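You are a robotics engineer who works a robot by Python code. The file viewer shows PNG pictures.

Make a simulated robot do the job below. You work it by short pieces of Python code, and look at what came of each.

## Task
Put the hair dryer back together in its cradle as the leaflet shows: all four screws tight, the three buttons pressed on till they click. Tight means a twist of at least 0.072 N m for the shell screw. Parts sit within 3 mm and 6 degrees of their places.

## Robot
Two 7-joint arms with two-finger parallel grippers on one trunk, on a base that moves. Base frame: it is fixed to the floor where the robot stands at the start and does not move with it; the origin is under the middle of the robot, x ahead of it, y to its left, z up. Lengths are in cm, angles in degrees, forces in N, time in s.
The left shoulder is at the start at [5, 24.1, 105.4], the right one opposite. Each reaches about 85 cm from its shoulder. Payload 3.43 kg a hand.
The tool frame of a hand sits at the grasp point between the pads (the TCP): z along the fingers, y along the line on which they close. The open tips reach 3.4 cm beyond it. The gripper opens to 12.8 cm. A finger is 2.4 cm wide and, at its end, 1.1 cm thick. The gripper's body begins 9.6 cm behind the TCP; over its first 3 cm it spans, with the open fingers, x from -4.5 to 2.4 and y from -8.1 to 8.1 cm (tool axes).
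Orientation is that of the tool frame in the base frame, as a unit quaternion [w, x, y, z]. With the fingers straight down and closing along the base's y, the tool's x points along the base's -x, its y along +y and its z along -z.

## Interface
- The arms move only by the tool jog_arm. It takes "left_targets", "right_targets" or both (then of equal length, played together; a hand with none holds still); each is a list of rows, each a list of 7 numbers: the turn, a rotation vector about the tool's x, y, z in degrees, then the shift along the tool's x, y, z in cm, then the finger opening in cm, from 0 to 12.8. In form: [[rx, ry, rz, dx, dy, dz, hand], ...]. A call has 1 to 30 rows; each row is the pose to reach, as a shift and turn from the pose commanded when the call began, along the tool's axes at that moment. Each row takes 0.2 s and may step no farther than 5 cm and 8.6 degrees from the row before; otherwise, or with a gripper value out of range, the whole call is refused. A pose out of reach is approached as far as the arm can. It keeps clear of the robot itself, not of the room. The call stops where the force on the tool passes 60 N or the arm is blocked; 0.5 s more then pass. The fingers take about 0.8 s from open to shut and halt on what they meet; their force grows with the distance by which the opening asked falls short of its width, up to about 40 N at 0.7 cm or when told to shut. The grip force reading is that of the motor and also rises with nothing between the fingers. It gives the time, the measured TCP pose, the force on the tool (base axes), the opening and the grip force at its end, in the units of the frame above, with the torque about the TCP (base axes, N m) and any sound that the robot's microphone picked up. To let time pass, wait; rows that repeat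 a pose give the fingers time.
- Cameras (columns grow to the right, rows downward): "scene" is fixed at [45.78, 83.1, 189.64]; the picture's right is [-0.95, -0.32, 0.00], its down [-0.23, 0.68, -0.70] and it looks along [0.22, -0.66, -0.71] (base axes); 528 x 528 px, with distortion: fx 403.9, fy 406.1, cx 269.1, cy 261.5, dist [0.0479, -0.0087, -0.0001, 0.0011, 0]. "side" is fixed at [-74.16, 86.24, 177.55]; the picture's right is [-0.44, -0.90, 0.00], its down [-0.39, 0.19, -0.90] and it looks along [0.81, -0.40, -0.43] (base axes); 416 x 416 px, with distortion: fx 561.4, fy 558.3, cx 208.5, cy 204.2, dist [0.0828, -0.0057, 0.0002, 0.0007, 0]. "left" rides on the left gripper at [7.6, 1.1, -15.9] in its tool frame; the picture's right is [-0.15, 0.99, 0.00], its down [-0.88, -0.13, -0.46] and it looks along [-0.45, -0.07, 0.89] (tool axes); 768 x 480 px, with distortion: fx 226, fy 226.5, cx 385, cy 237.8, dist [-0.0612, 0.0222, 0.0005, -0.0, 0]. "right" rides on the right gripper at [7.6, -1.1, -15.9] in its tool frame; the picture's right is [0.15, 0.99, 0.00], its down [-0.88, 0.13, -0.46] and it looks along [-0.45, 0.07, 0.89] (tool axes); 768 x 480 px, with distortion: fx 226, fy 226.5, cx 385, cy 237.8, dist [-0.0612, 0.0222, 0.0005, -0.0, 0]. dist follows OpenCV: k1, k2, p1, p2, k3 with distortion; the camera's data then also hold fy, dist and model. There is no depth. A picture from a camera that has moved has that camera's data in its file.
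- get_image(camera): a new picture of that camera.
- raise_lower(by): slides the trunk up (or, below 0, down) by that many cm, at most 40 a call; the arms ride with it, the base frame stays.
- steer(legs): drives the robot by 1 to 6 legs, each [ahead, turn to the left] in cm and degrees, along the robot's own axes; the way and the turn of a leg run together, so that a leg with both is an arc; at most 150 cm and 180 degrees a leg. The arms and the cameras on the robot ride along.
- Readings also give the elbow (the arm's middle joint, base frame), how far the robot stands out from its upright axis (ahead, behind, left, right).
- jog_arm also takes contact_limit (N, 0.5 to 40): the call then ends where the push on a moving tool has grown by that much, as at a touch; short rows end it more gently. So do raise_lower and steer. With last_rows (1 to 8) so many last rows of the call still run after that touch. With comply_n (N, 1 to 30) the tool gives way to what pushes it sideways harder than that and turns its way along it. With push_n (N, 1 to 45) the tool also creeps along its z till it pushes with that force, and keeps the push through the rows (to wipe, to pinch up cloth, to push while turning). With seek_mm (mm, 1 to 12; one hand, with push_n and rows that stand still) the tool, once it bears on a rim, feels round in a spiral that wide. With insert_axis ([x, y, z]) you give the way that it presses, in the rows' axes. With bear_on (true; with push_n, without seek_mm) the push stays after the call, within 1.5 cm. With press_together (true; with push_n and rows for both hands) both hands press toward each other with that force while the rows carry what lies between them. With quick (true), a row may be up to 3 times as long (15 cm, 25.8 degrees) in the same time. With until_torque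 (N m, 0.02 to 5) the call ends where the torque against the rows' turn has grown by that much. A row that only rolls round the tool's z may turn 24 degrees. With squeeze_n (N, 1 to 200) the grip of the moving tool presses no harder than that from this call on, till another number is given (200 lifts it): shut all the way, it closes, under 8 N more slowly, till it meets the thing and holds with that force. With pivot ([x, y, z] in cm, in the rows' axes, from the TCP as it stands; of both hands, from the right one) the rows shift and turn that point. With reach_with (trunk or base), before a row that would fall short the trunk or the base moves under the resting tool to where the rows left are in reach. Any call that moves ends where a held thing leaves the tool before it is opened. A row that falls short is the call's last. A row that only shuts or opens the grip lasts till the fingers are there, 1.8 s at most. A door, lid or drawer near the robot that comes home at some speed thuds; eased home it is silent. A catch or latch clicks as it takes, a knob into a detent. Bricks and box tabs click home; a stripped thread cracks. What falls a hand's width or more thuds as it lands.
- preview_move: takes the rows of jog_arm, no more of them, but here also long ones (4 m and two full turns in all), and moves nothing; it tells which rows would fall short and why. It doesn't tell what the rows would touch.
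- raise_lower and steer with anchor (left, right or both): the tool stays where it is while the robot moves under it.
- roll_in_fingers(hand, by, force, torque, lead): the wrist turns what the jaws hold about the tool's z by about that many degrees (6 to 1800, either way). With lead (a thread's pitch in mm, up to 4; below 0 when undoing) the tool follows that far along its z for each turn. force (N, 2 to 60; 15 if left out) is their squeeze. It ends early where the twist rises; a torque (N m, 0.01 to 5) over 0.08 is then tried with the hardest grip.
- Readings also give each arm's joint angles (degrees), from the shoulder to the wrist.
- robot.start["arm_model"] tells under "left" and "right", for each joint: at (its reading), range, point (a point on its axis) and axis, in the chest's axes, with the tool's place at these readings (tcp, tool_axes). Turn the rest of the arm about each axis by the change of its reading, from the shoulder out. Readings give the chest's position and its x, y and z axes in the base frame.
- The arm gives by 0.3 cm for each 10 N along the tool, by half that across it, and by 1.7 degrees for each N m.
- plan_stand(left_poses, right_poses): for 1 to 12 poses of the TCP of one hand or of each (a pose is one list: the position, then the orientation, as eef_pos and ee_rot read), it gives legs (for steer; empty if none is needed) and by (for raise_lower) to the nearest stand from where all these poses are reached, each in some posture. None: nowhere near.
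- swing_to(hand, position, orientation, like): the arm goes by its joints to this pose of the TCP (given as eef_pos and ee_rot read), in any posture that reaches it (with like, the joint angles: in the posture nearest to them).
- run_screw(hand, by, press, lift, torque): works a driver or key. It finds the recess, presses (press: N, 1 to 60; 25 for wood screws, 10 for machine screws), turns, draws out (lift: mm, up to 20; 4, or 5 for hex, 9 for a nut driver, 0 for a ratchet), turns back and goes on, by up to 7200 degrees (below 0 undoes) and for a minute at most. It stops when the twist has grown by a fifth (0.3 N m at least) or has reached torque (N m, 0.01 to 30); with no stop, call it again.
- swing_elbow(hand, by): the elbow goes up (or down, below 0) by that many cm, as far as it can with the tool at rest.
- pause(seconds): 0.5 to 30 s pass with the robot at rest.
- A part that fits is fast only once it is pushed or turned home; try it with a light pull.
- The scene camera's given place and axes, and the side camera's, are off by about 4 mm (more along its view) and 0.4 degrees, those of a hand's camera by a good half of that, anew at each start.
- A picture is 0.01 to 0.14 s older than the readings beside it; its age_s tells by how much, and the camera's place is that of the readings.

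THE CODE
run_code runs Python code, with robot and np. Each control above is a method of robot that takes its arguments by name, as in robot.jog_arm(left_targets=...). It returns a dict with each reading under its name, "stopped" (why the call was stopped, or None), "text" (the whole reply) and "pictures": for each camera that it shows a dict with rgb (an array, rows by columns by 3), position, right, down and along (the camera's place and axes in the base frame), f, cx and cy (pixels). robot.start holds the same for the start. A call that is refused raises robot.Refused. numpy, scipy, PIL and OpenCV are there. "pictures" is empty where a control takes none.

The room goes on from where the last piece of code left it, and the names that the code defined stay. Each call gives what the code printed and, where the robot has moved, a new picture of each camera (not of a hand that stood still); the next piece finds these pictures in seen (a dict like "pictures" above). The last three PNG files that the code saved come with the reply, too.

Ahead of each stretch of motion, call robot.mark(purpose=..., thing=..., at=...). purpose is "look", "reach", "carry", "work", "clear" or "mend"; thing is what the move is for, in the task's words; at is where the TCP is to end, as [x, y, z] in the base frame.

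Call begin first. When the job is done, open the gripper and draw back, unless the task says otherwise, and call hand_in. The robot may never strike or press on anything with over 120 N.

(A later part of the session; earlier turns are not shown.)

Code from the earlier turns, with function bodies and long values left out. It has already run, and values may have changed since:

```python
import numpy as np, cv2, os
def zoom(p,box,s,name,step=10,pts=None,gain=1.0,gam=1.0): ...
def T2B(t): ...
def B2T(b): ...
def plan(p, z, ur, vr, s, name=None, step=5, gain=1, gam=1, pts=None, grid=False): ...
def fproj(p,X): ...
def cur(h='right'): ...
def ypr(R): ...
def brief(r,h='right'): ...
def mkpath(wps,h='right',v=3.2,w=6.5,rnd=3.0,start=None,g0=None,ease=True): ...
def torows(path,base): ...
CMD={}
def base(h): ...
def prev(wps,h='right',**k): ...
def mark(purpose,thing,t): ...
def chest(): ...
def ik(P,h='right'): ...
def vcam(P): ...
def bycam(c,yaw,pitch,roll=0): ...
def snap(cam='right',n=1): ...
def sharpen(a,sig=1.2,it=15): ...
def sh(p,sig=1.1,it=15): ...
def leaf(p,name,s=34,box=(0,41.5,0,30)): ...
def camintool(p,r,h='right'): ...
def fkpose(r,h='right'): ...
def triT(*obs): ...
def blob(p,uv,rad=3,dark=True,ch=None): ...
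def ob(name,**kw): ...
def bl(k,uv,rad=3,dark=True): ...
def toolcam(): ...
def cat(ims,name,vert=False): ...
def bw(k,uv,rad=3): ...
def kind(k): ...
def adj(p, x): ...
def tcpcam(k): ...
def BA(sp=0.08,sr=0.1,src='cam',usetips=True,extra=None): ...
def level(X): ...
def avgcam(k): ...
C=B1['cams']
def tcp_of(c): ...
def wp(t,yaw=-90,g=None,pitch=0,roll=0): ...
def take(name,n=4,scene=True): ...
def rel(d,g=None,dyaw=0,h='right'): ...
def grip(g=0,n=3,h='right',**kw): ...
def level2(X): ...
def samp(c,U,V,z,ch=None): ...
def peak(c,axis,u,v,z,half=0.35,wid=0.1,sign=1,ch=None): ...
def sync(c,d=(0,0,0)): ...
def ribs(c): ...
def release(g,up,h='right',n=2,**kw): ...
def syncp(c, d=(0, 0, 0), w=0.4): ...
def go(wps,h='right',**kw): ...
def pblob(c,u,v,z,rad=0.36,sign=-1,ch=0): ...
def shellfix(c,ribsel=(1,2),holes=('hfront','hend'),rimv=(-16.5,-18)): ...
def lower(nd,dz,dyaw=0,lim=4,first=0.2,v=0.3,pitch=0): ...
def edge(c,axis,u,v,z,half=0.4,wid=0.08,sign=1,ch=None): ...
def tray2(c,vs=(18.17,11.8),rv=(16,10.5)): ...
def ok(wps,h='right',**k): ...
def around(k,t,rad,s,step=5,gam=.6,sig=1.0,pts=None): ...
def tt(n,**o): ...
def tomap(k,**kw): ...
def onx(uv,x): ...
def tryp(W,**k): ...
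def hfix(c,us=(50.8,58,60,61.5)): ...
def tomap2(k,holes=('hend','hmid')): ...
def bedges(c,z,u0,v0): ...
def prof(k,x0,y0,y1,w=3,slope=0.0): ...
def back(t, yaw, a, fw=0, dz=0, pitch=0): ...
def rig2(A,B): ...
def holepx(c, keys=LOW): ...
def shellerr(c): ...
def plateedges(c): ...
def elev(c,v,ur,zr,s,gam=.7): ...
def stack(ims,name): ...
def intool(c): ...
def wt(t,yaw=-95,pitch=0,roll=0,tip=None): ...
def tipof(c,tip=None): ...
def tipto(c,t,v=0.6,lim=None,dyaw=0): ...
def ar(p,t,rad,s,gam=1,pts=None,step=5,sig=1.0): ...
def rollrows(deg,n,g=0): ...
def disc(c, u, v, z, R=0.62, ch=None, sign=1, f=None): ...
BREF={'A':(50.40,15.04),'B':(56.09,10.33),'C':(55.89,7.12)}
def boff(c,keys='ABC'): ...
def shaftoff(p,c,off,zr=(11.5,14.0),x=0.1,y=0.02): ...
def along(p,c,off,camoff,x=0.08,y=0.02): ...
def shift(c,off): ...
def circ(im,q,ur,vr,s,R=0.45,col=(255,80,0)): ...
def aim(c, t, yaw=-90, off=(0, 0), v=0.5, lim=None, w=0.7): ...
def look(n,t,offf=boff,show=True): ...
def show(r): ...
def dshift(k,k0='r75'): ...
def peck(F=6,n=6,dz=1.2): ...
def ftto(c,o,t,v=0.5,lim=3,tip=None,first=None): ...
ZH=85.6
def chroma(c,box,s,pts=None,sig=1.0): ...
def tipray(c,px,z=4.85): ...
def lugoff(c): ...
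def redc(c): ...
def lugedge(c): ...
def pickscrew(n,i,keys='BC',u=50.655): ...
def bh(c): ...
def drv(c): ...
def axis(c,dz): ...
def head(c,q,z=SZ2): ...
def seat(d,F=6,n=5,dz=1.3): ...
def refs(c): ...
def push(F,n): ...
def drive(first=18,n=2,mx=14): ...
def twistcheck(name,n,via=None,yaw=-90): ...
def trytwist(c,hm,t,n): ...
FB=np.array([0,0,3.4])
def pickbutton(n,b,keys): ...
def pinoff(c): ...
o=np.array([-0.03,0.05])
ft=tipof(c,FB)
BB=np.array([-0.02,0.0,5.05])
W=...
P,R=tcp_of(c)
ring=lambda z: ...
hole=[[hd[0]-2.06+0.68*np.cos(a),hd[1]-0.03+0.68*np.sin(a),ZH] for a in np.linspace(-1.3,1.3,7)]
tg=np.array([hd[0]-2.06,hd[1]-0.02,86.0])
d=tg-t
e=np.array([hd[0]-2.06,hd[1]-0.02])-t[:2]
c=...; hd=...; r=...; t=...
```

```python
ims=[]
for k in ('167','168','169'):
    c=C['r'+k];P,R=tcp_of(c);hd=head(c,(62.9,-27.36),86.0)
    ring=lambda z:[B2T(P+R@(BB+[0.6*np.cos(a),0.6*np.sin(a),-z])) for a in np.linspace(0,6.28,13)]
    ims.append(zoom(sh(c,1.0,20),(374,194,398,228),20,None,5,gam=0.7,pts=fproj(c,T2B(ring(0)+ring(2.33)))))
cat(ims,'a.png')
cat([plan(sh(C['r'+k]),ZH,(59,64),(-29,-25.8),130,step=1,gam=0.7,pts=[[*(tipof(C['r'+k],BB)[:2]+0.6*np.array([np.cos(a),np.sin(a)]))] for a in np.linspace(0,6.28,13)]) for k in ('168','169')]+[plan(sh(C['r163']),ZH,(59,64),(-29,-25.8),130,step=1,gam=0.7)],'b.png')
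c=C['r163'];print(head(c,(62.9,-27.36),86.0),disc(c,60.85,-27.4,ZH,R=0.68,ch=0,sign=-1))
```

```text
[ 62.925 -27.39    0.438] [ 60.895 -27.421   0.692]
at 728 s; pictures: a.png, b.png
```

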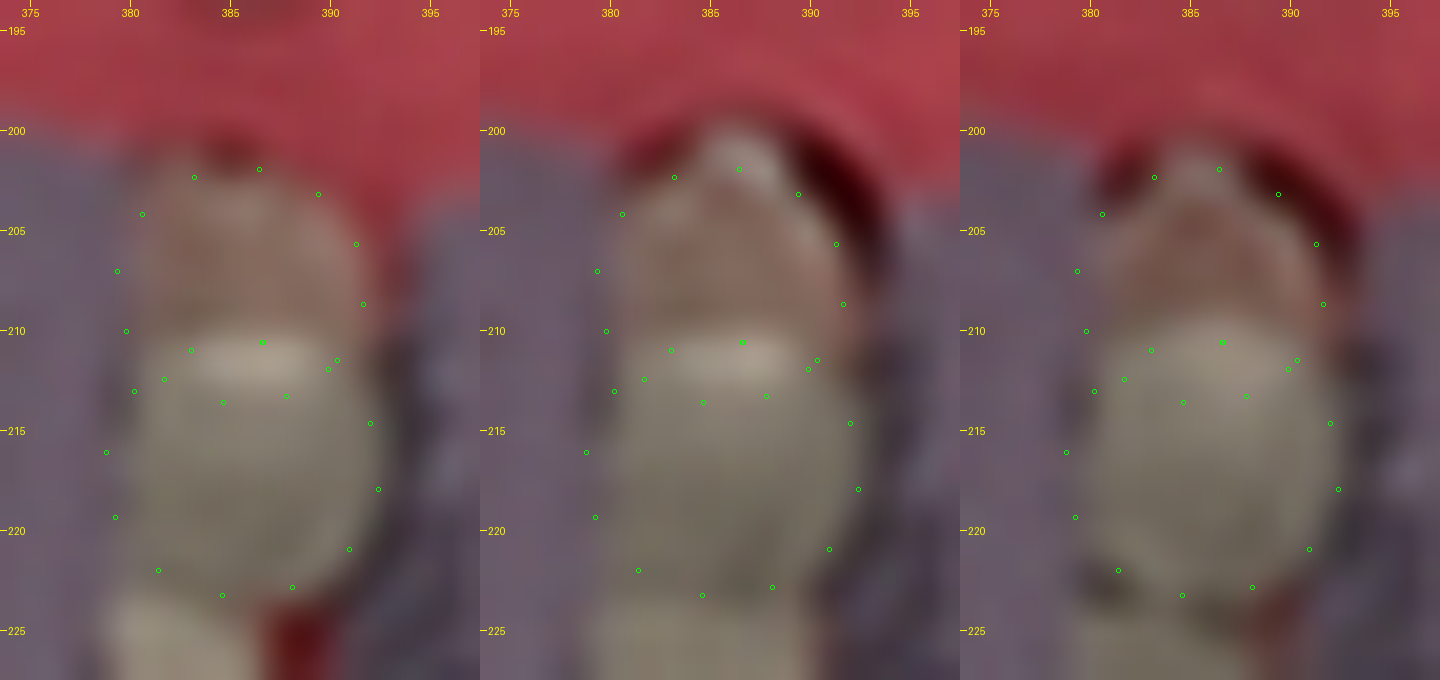

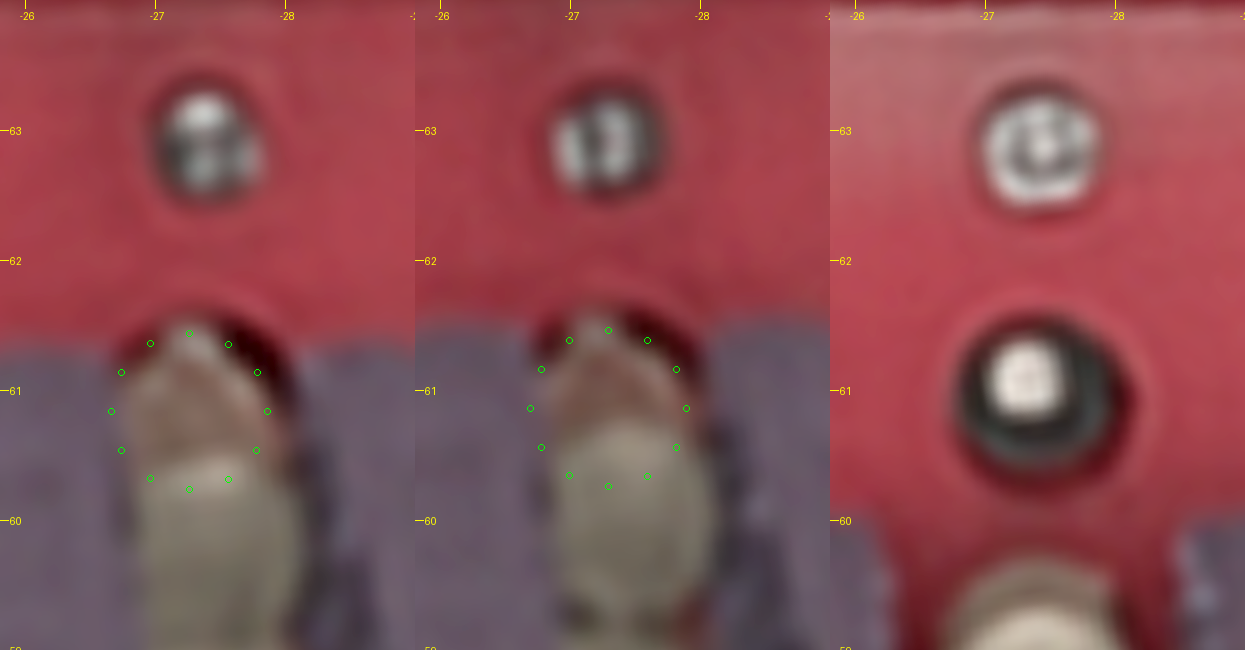

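```python
np.set_printoptions(linewidth=220)
for k in ('167','168','169'):
    a=sh(C['r'+k],1.0,20)['rgb'].astype(int)
    print(k);print(np.c_[np.arange(198,228),a[198:228,380:394,1]])
```

```text
167
[[198  32  31  32  31  31  31  30  28  29  30  31  32  34  35]
 [199  32  30  31  32  32  33  33  32  31  30  31  32  34  32]
 [200  35  31  31  30  26  24  27  31  32  30  30  32  32  30]
 [201  39  34  39  39  26  19  22  30  31  29  30  32  31  30]
 [202  43  44  53  54  41  33  37  43  39  33  31  30  29  29]
 [203  52  55  62  66  66  66  69  65  54  48  40  31  26  27]
 [204  58  61  63  67  74  80  84  75  67  67  58  40  26  26]
 [205  58  62  63  64  68  74  79  74  74  79  75  54  34  29]
 [206  63  66  63  60  63  70  72  72  76  81  82  67  42  30]
 [207  64  67  65  64  64  70  72  72  72  75  77  71  47  29]
 [208  59  64  64  65  66  69  73  75  72  71  74  70  48  32]
 [209  56  62  61  60  65  70  75  76  73  71  72  69  53  38]
 [210  55  63  66  68  79  88  91  92  89  82  75  69  53  36]
 [211  56  71  83  91 107 116 120 123 119 103  83  68  46  28]
 [212  58  79  91  99 112 121 123 127 122 107  89  69  45  26]
 [213  55  79  91  90  96 102 105 107 106  99  88  74  53  32]
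 [214  55  80  91  86  87  91  93  93  94  91  85  79  62  37]
 [215  61  80  88  87  88  91  92  92  90  86  82  78  66  42]
 [216  69  80  84  86  89  89  90  89  87  84  80  78  68  43]
 [217  71  79  79  80  82  81  83  82  81  79  78  78  67  43]
 [218  65  76  79  76  75  74  75  76  75  75  77  75  62  39]
 [219  63  74  77  74  72  73  75  73  71  72  77  74  54  32]
 [220  68  75  76  76  75  74  73  70  68  73  81  70  44  26]
 [221  71  74  77  78  77  74  70  68  68  76  78  58  32  24]
 [222  71  72  70  72  74  71  68  69  73  73  60  39  26  29]
 [223  80  80  75  72  70  66  62  61  61  49  33  25  27  35]
 [224  98 100  94  87  76  65  56  40  27  21  18  24  34  37]
 [225 107 110 104 101  92  79  62  30  10   8  16  31  37  34]
 [226  98 105 102 102 102  96  73  31   9   8  20  32  33  30]
 [227  95 104 100 102 105 103  80  34  12  13  24  33  33  35]]
168
[[198  29  30  32  34  33  32  32  32  34  36  38  35  32  31]
 [199  29  31  33  32  29  32  32  30  27  27  35  41  37  30]
 [200  35  28  22  18  25  44  55  49  33  18  14  25  40  36]
 [201  37  21  13  15  31  65  86  89  65  21   4   5  20  34]
 [202  36  24  20  30  50  69  81  98  97  36   4   0   3  19]
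 [203  42  39  47  63  69  62  61  75  86  59  18   2   0   7]
 [204  50  57  70  82  76  63  61  65  71  76  58  16   1   4]
 [205  58  65  71  73  71  69  69  67  69  81  90  47   9   5]
 [206  62  69  68  65  65  69  71  69  69  77  87  68  23  11]
 [207  63  70  68  65  66  70  73  72  69  71  76  70  36  18]
 [208  59  67  68  67  65  68  71  71  70  69  72  67  42  27]
 [209  55  63  65  63  62  66  71  72  71  70  70  66  49  37]
 [210  54  65  70  73  78  83  89  93  89  80  71  64  51  37]
 [211  53  72  84  92 105 111 116 124 118  97  75  61  44  30]
 [212  53  78  91  97 109 116 118 125 118  99  79  61  40  26]
 [213  52  77  88  89  94  99 100 103 101  92  82  68  49  32]
 [214  53  76  85  86  87  93  92  91  90  88  81  74  62  42]
 [215  59  77  84  84  87  91  90  87  87  84  79  77  65  43]
 [216  67  80  82  82  82  83  85  83  82  79  77  77  65  42]
 [217  67  76  77  78  76  76  79  78  78  74  75  75  64  41]
 [218  61  69  72  74  72  72  73  74  72  72  73  73  60  39]
 [219  62  70  72  72  70  71  71  69  67  69  74  71  51  32]
 [220  67  72  75  74  72  70  68  65  62  69  73  63  40  26]
 [221  68  73  75  74  72  70  65  61  62  69  68  51  31  27]
 [222  66  69  69  69  70  67  60  58  64  67  54  36  28  33]
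 [223  68  71  72  71  69  65  60  58  63  63  43  27  28  37]
 [224  77  83  85  85  80  74  71  68  71  68  47  32  34  38]
 [225  84  89  90  90  86  84  85  82  79  77  57  38  34  35]
 [226  81  85  86  88  85  84  87  86  85  81  57  35  28  29]
 [227  81  86  85  89  87  86  88  88  91  87  61  34  27  28]]
169
[[198  26  27  29  30  29  32  37  36  32  28  28  29  29  29]
 [199  27  28  27  27  28  30  34  34  35  34  32  30  27  25]
 [200  30  28  24  25  30  33  31  27  28  30  33  32  28  24]
 [201  39  23  14  21  39  47  42  31  18  12  19  28  30  26]
 [202  37  16  10  23  52  67  66  48  16   4   5  15  27  30]
 [203  35  16  17  36  59  64  67  59  30   9   4   5  13  27]
 [204  41  32  39  54  54  50  51  57  55  39  20   6   4  15]
 [205  54  56  62  60  50  44  48  55  60  67  55  18   5  10]
 [206  59  65  63  56  52  52  54  53  53  64  71  39  13  14]
 [207  57  61  55  51  52  55  56  53  50  60  71  53  23  21]
 [208  52  55  54  51  52  54  57  57  55  59  67  57  33  28]
 [209  51  53  54  55  59  64  70  70  65  60  61  56  42  36]
 [210  52  56  63  68  77  86  94  94  85  75  67  58  42  35]
 [211  54  67  78  85  93 101 106 107 102  95  83  62  39  26]
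 [212  54  74  87  89  93  98 105 107 107 102  90  68  44  27]
 [213  50  76  87  84  86  91  98 102 101  95  85  72  54  38]
 [214  49  75  84  81  85  89  92  96  96  88  82  77  62  42]
 [215  55  75  83  82  84  87  89  91  90  84  80  80  66  40]
 [216  62  76  81  79  80  81  81  84  84  78  76  77  65  39]
 [217  66  74  76  75  75  74  74  76  77  74  74  76  65  41]
 [218  64  71  72  71  71  70  71  72  70  70  75  72  58  38]
 [219  60  68  70  70  69  69  71  70  65  66  75  68  46  29]
 [220  63  71  77  74  69  67  67  64  61  64  71  61  39  26]
 [221  56  66  78  78  72  67  65  63  62  63  63  51  34  27]
 [222  41  47  62  77  76  70  66  64  64  58  47  37  34  35]
 [223  39  36  48  64  69  61  54  56  53  39  29  31  38  41]
 [224  55  52  55  62  62  51  42  41  36  26  24  34  42  42]
 [225  74  74  71  71  68  59  47  40  33  27  30  39  40  38]
 [226  74  73  72  71  73  69  63  55  43  34  35  41  39  35]
 [227  73  71  70  70  70  71  71  68  53  38  36  40  37  35]]
at 728 s; pictures: none, as the robot has not moved
```

```python
from scipy.spatial.transform import Rotation as Rot
mark('mend','third button',[60.6,-27.35,90.7])
BB=np.array([-0.15,0,5.05])
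b=base('right');tip0=b[0]+b[1]@BB
Rn=Rot.from_rotvec(np.radians(-4)*T2B([0,1,0])).as_matrix()@b[1]
tip1=tip0+T2B([0.2,-0.03,0.15])
r=go([rel([0,0,0.15]),(tip1-Rn@BB,Rn,None)],v=0.2,w=1.5,rnd=0.1)
c=take('170',n=6);t=tipof(c,BB);hd=head(c,(62.9,-27.36),86.0);print(t,hd,np.array([hd[0]-2.05,hd[1]-0.02])-t[:2])
cat([plan(sh(C['r'+k]),ZH,(59,64),(-29,-25.8),130,step=1,gam=0.7,pts=[[*(tipof(C['r'+k],BB)[:2]+0.6*np.array([np.cos(a),np.sin(a)]))] for a in np.linspace(0,6.28,13)]) for k in ('169','170')]+[plan(sh(c),ZH,(59,64),(-29,-25.8),130,step=1,gam=0.7)],'b.png')
```

```text
t 729.7 T [ 60.67 -27.44  90.83] ypr [-179.4   -3.9   -0.1] F [ 0.5  0.9 -0.4] M [-0.   -0.01  0.  ] gap 1.14 grip 24.4 q [51.1, 82.8, -67.6, 127.3, -106.6, 77.2, 46.2] | stopped: None | right joints allow a turn about the tool's z of: [120.0, -210.0]
[ 60.894 -27.338  85.82 ] [ 62.943 -27.223   0.414] [-0.001  0.095]
at 730 s; pictures: scene, right, side, b.png
```

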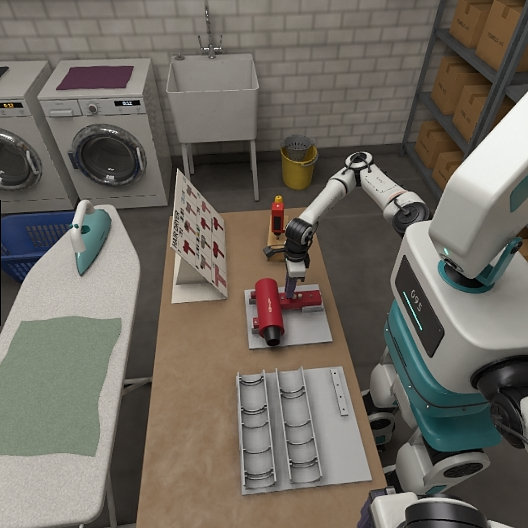

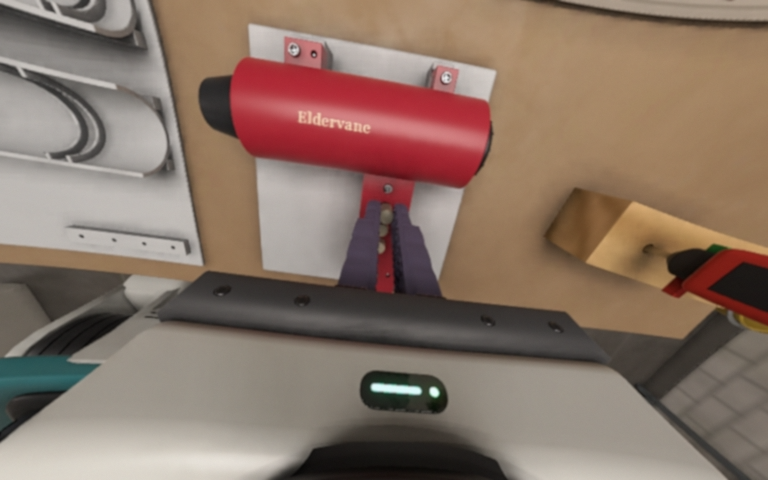

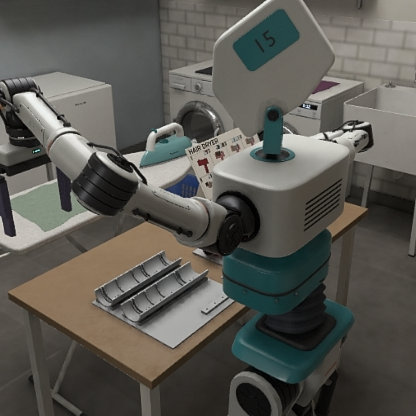

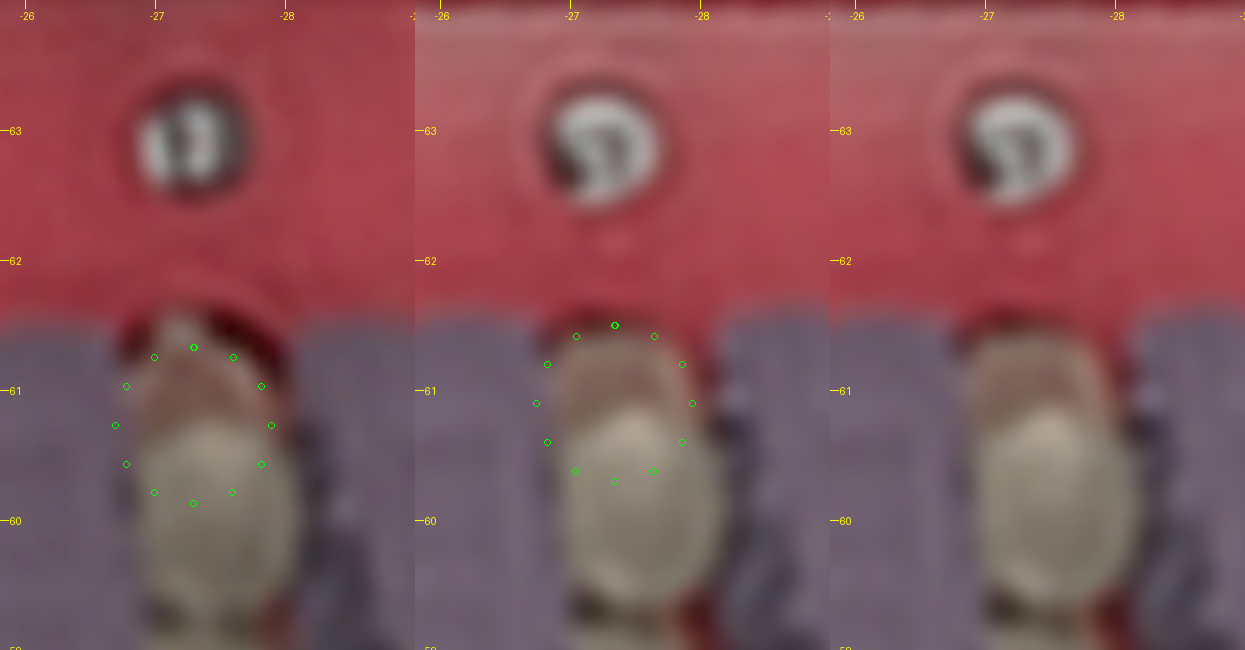

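```python
mark('carry','third button',[60.6,-27.35,89.4])
r=go([rel([0.0,0.1,-0.08]),rel([0.0,0.09,-0.65])],v=0.15,rnd=0,contact_limit=3)
c=take('171',n=6);t=tipof(c,BB);hd=head(c,(62.9,-27.36),86.0);print(t,hd,np.array([hd[0]-2.05,hd[1]-0.02])-t[:2],r.get('heard'))
cat([plan(sh(C['r'+k]),ZH,(59,64),(-29,-25.8),130,step=1,gam=0.7) for k in ('170','171')],'b.png')
```

```text
t 731.3 T [ 60.65 -27.42  90.25] ypr [-179.7   -4.     0.1] F [0.6 0.4 0.2] M [ 0.01  0.03 -0.03] gap 1.14 grip 24.5 q [50.3, 82.2, -68.1, 126.8, -107.6, 76.5, 46.6] | stopped: None | right joints allow a turn about the tool's z of: [120.0, -220.0]
[ 60.869 -27.378  85.114] [ 62.869 -27.367   0.404] [-0.05  -0.008] None
at 731 s; pictures: scene, right, side, b.png
```

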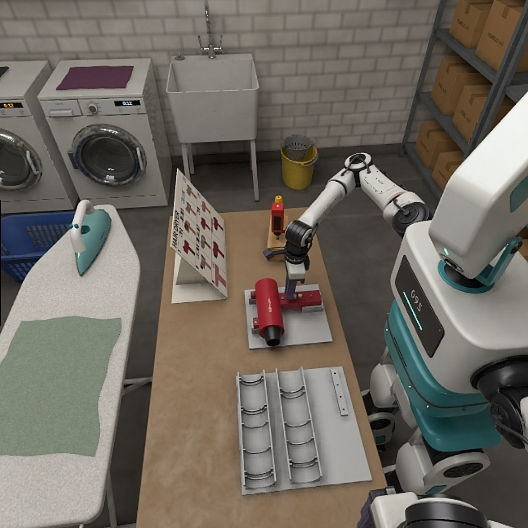

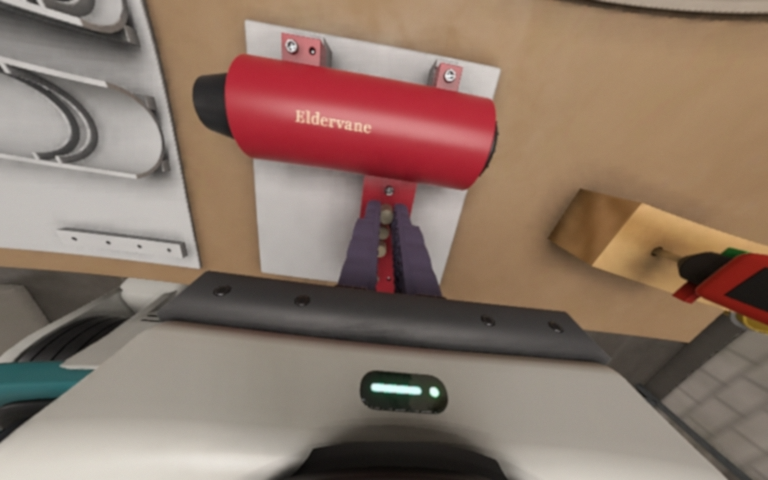

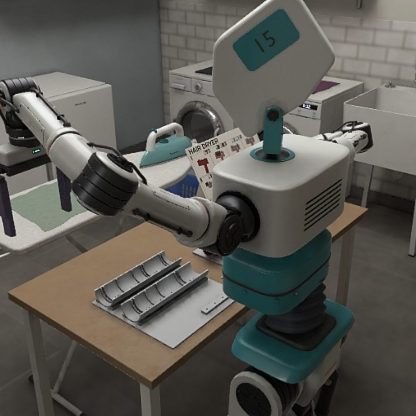

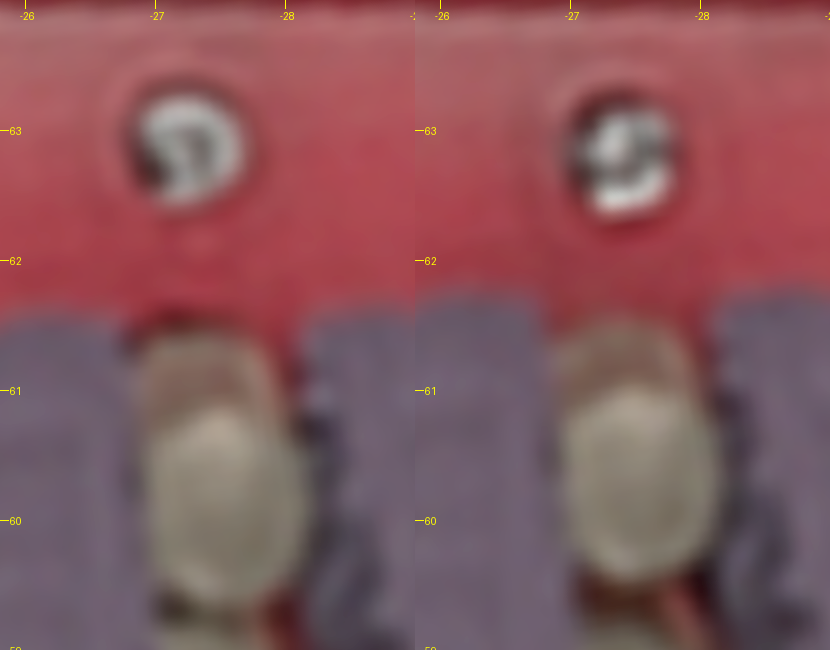

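```python
mark('work','third button',[60.6,-27.35,89.35])
r=go([rel([0.0,0.02,-0.9])],v=0.15,rnd=0,contact_limit=12,ease=False)
c=take('172',n=6);t=tipof(c,BB);hd=head(c,(62.9,-27.36),86.0);print(t,hd,r.get('heard'))
cat([plan(sh(C['r'+k]),ZH,(55,64),(-29,-25.8),90,step=1,gam=0.7) for k in ('171','172')],'b.png')
```

```text
t 733.0 T [ 60.69 -27.37  89.32] ypr [-179.7   -4.     0.1] F [ 0.4 -0.4  3.2] M [-0.    0.01  0.01] gap 1.14 grip 24.2 q [49.4, 81.7, -68.7, 126.2, -108.7, 75.5, 46.7] | stopped: None | right joints allow a turn about the tool's z of: [120.0, -220.0] / heard: snap
[ 60.881 -27.362  84.289] [ 62.933 -27.357   0.417] snap
at 733 s; pictures: scene, right, side, b.png
```

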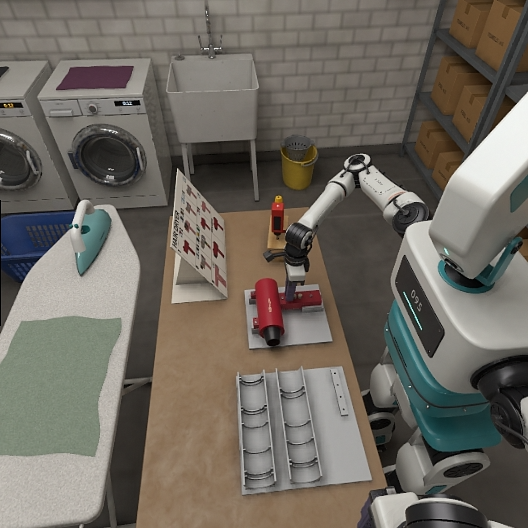

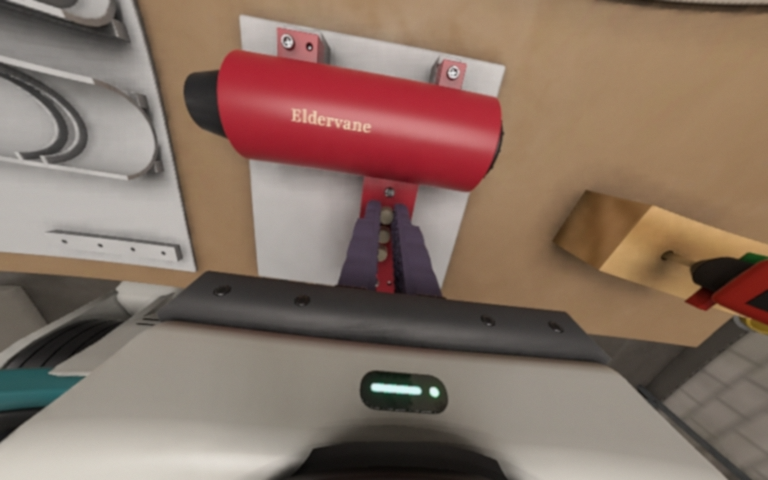

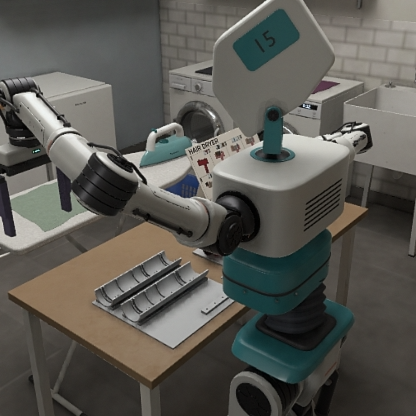

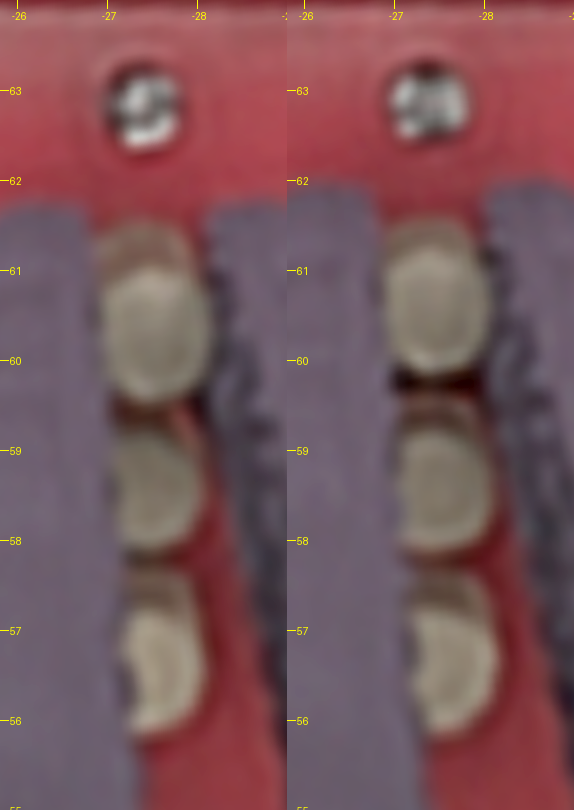

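```python
mark('clear','third button',[52.5,-27.4,100])
r=grip(2.4,2);CMD.pop('right',None)
c=take('173',n=6)
P1,R1,_=wt([52.5,-27.4,96.6],-180,tip=FB)
W=[rel([-0.1,0,2.5],g=2.6),(P1,R1,7.0)]
print(ok(W))
r=go(W,v=2.0,rnd=1.5);print(r.get('heard'))
c=take('174',n=8)
for k in ('173','174'):
    print(k,[disc(C['r'+k],u,-27.39,86.7,ch=1).round(2) for u in (57.07,58.96,60.86)])
cat([plan(sh(C['r173']),86.7,(55,64),(-29,-25.8),90,step=1,gam=0.7),ar(c,[61,-26,85.6],75,5.4,gam=0.8)],'b.png')
ar(C['s174'],[63,-26,85],60,8,gam=0.8).save('c.png')
```

```text
t 734.0 T [ 60.77 -27.41  89.28] ypr [-179.5   -4.    -0.1] F [-0.7 -0.1  0.2] M [ 0.02  0.01 -0.02] gap 2.41 grip 0.0 q [49.3, 81.7, -68.7, 126.2, -108.9, 75.4, 46.7] | stopped: None | right joints allow a turn about the tool's z of: [120.0, -220.0]
None
t 737.1 T [ 52.37 -27.41  99.87] ypr [179.9   0.   -0.4] F [ 0.2 -0.4 -0.1] M [-0.05 -0.03  0.05] gap 7.06 grip 0.0 q [57.4, 98.4, -58.4, 142.5, -87.5, 85.9, 46.7] | stopped: None | right joints allow a turn about the tool's z of: [120.0, -220.0]
None
173 [array([ 57.12, -27.32,   0.66]), array([ 59.01, -27.31,   0.65]), array([ 60.92, -27.33,   0.65])]
174 [array([ 57.13, -27.32,   0.64]), array([ 59.02, -27.33,   0.64]), array([ 60.9 , -27.33,   0.62])]
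at 737 s; pictures: scene, right, side, b.png, c.png
```

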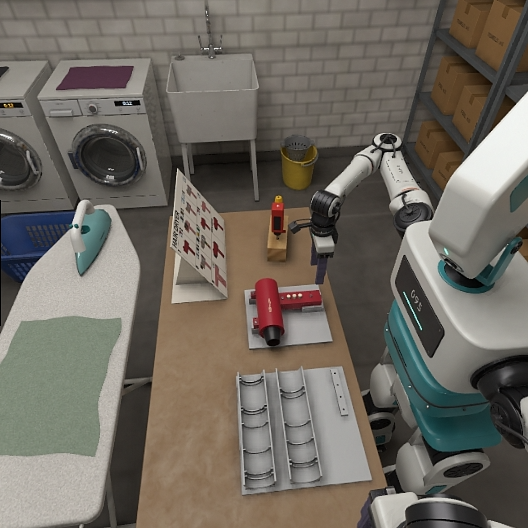

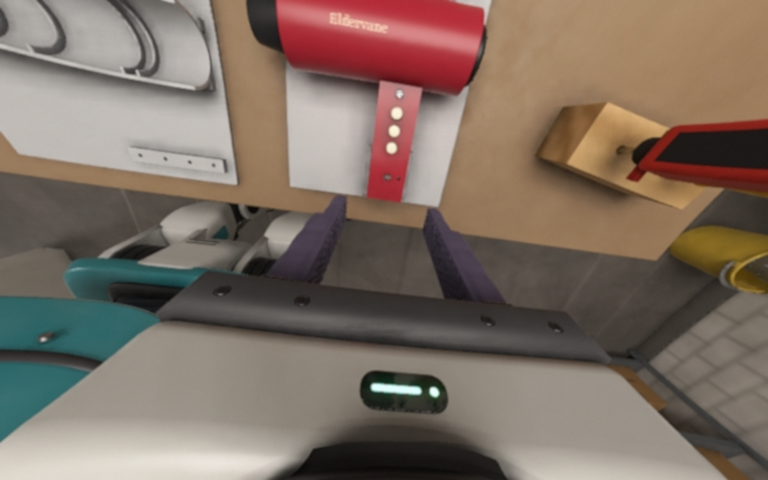

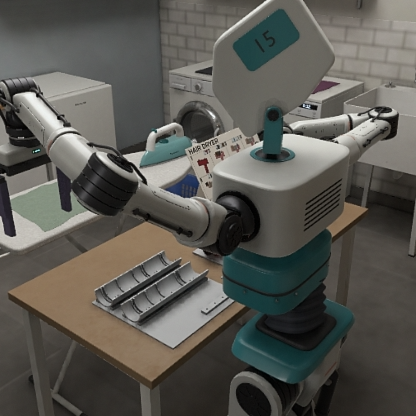

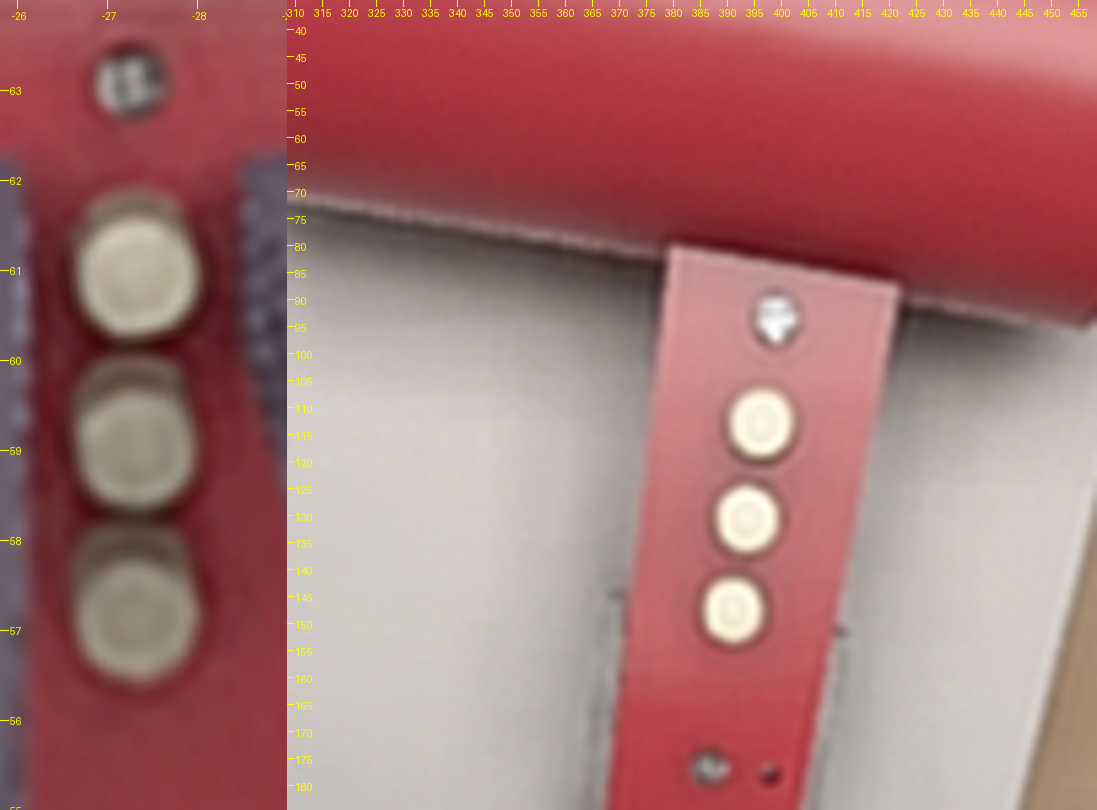

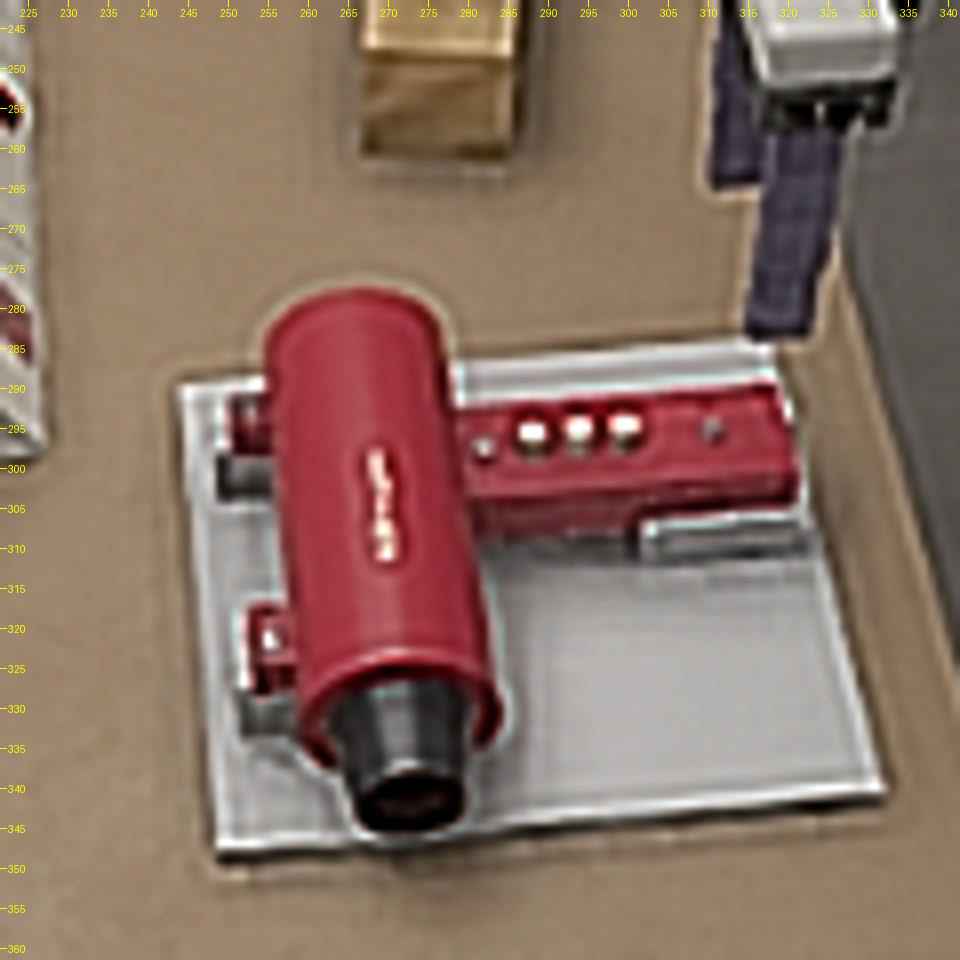

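Request:
hand_in()

```text
Handed in.
```

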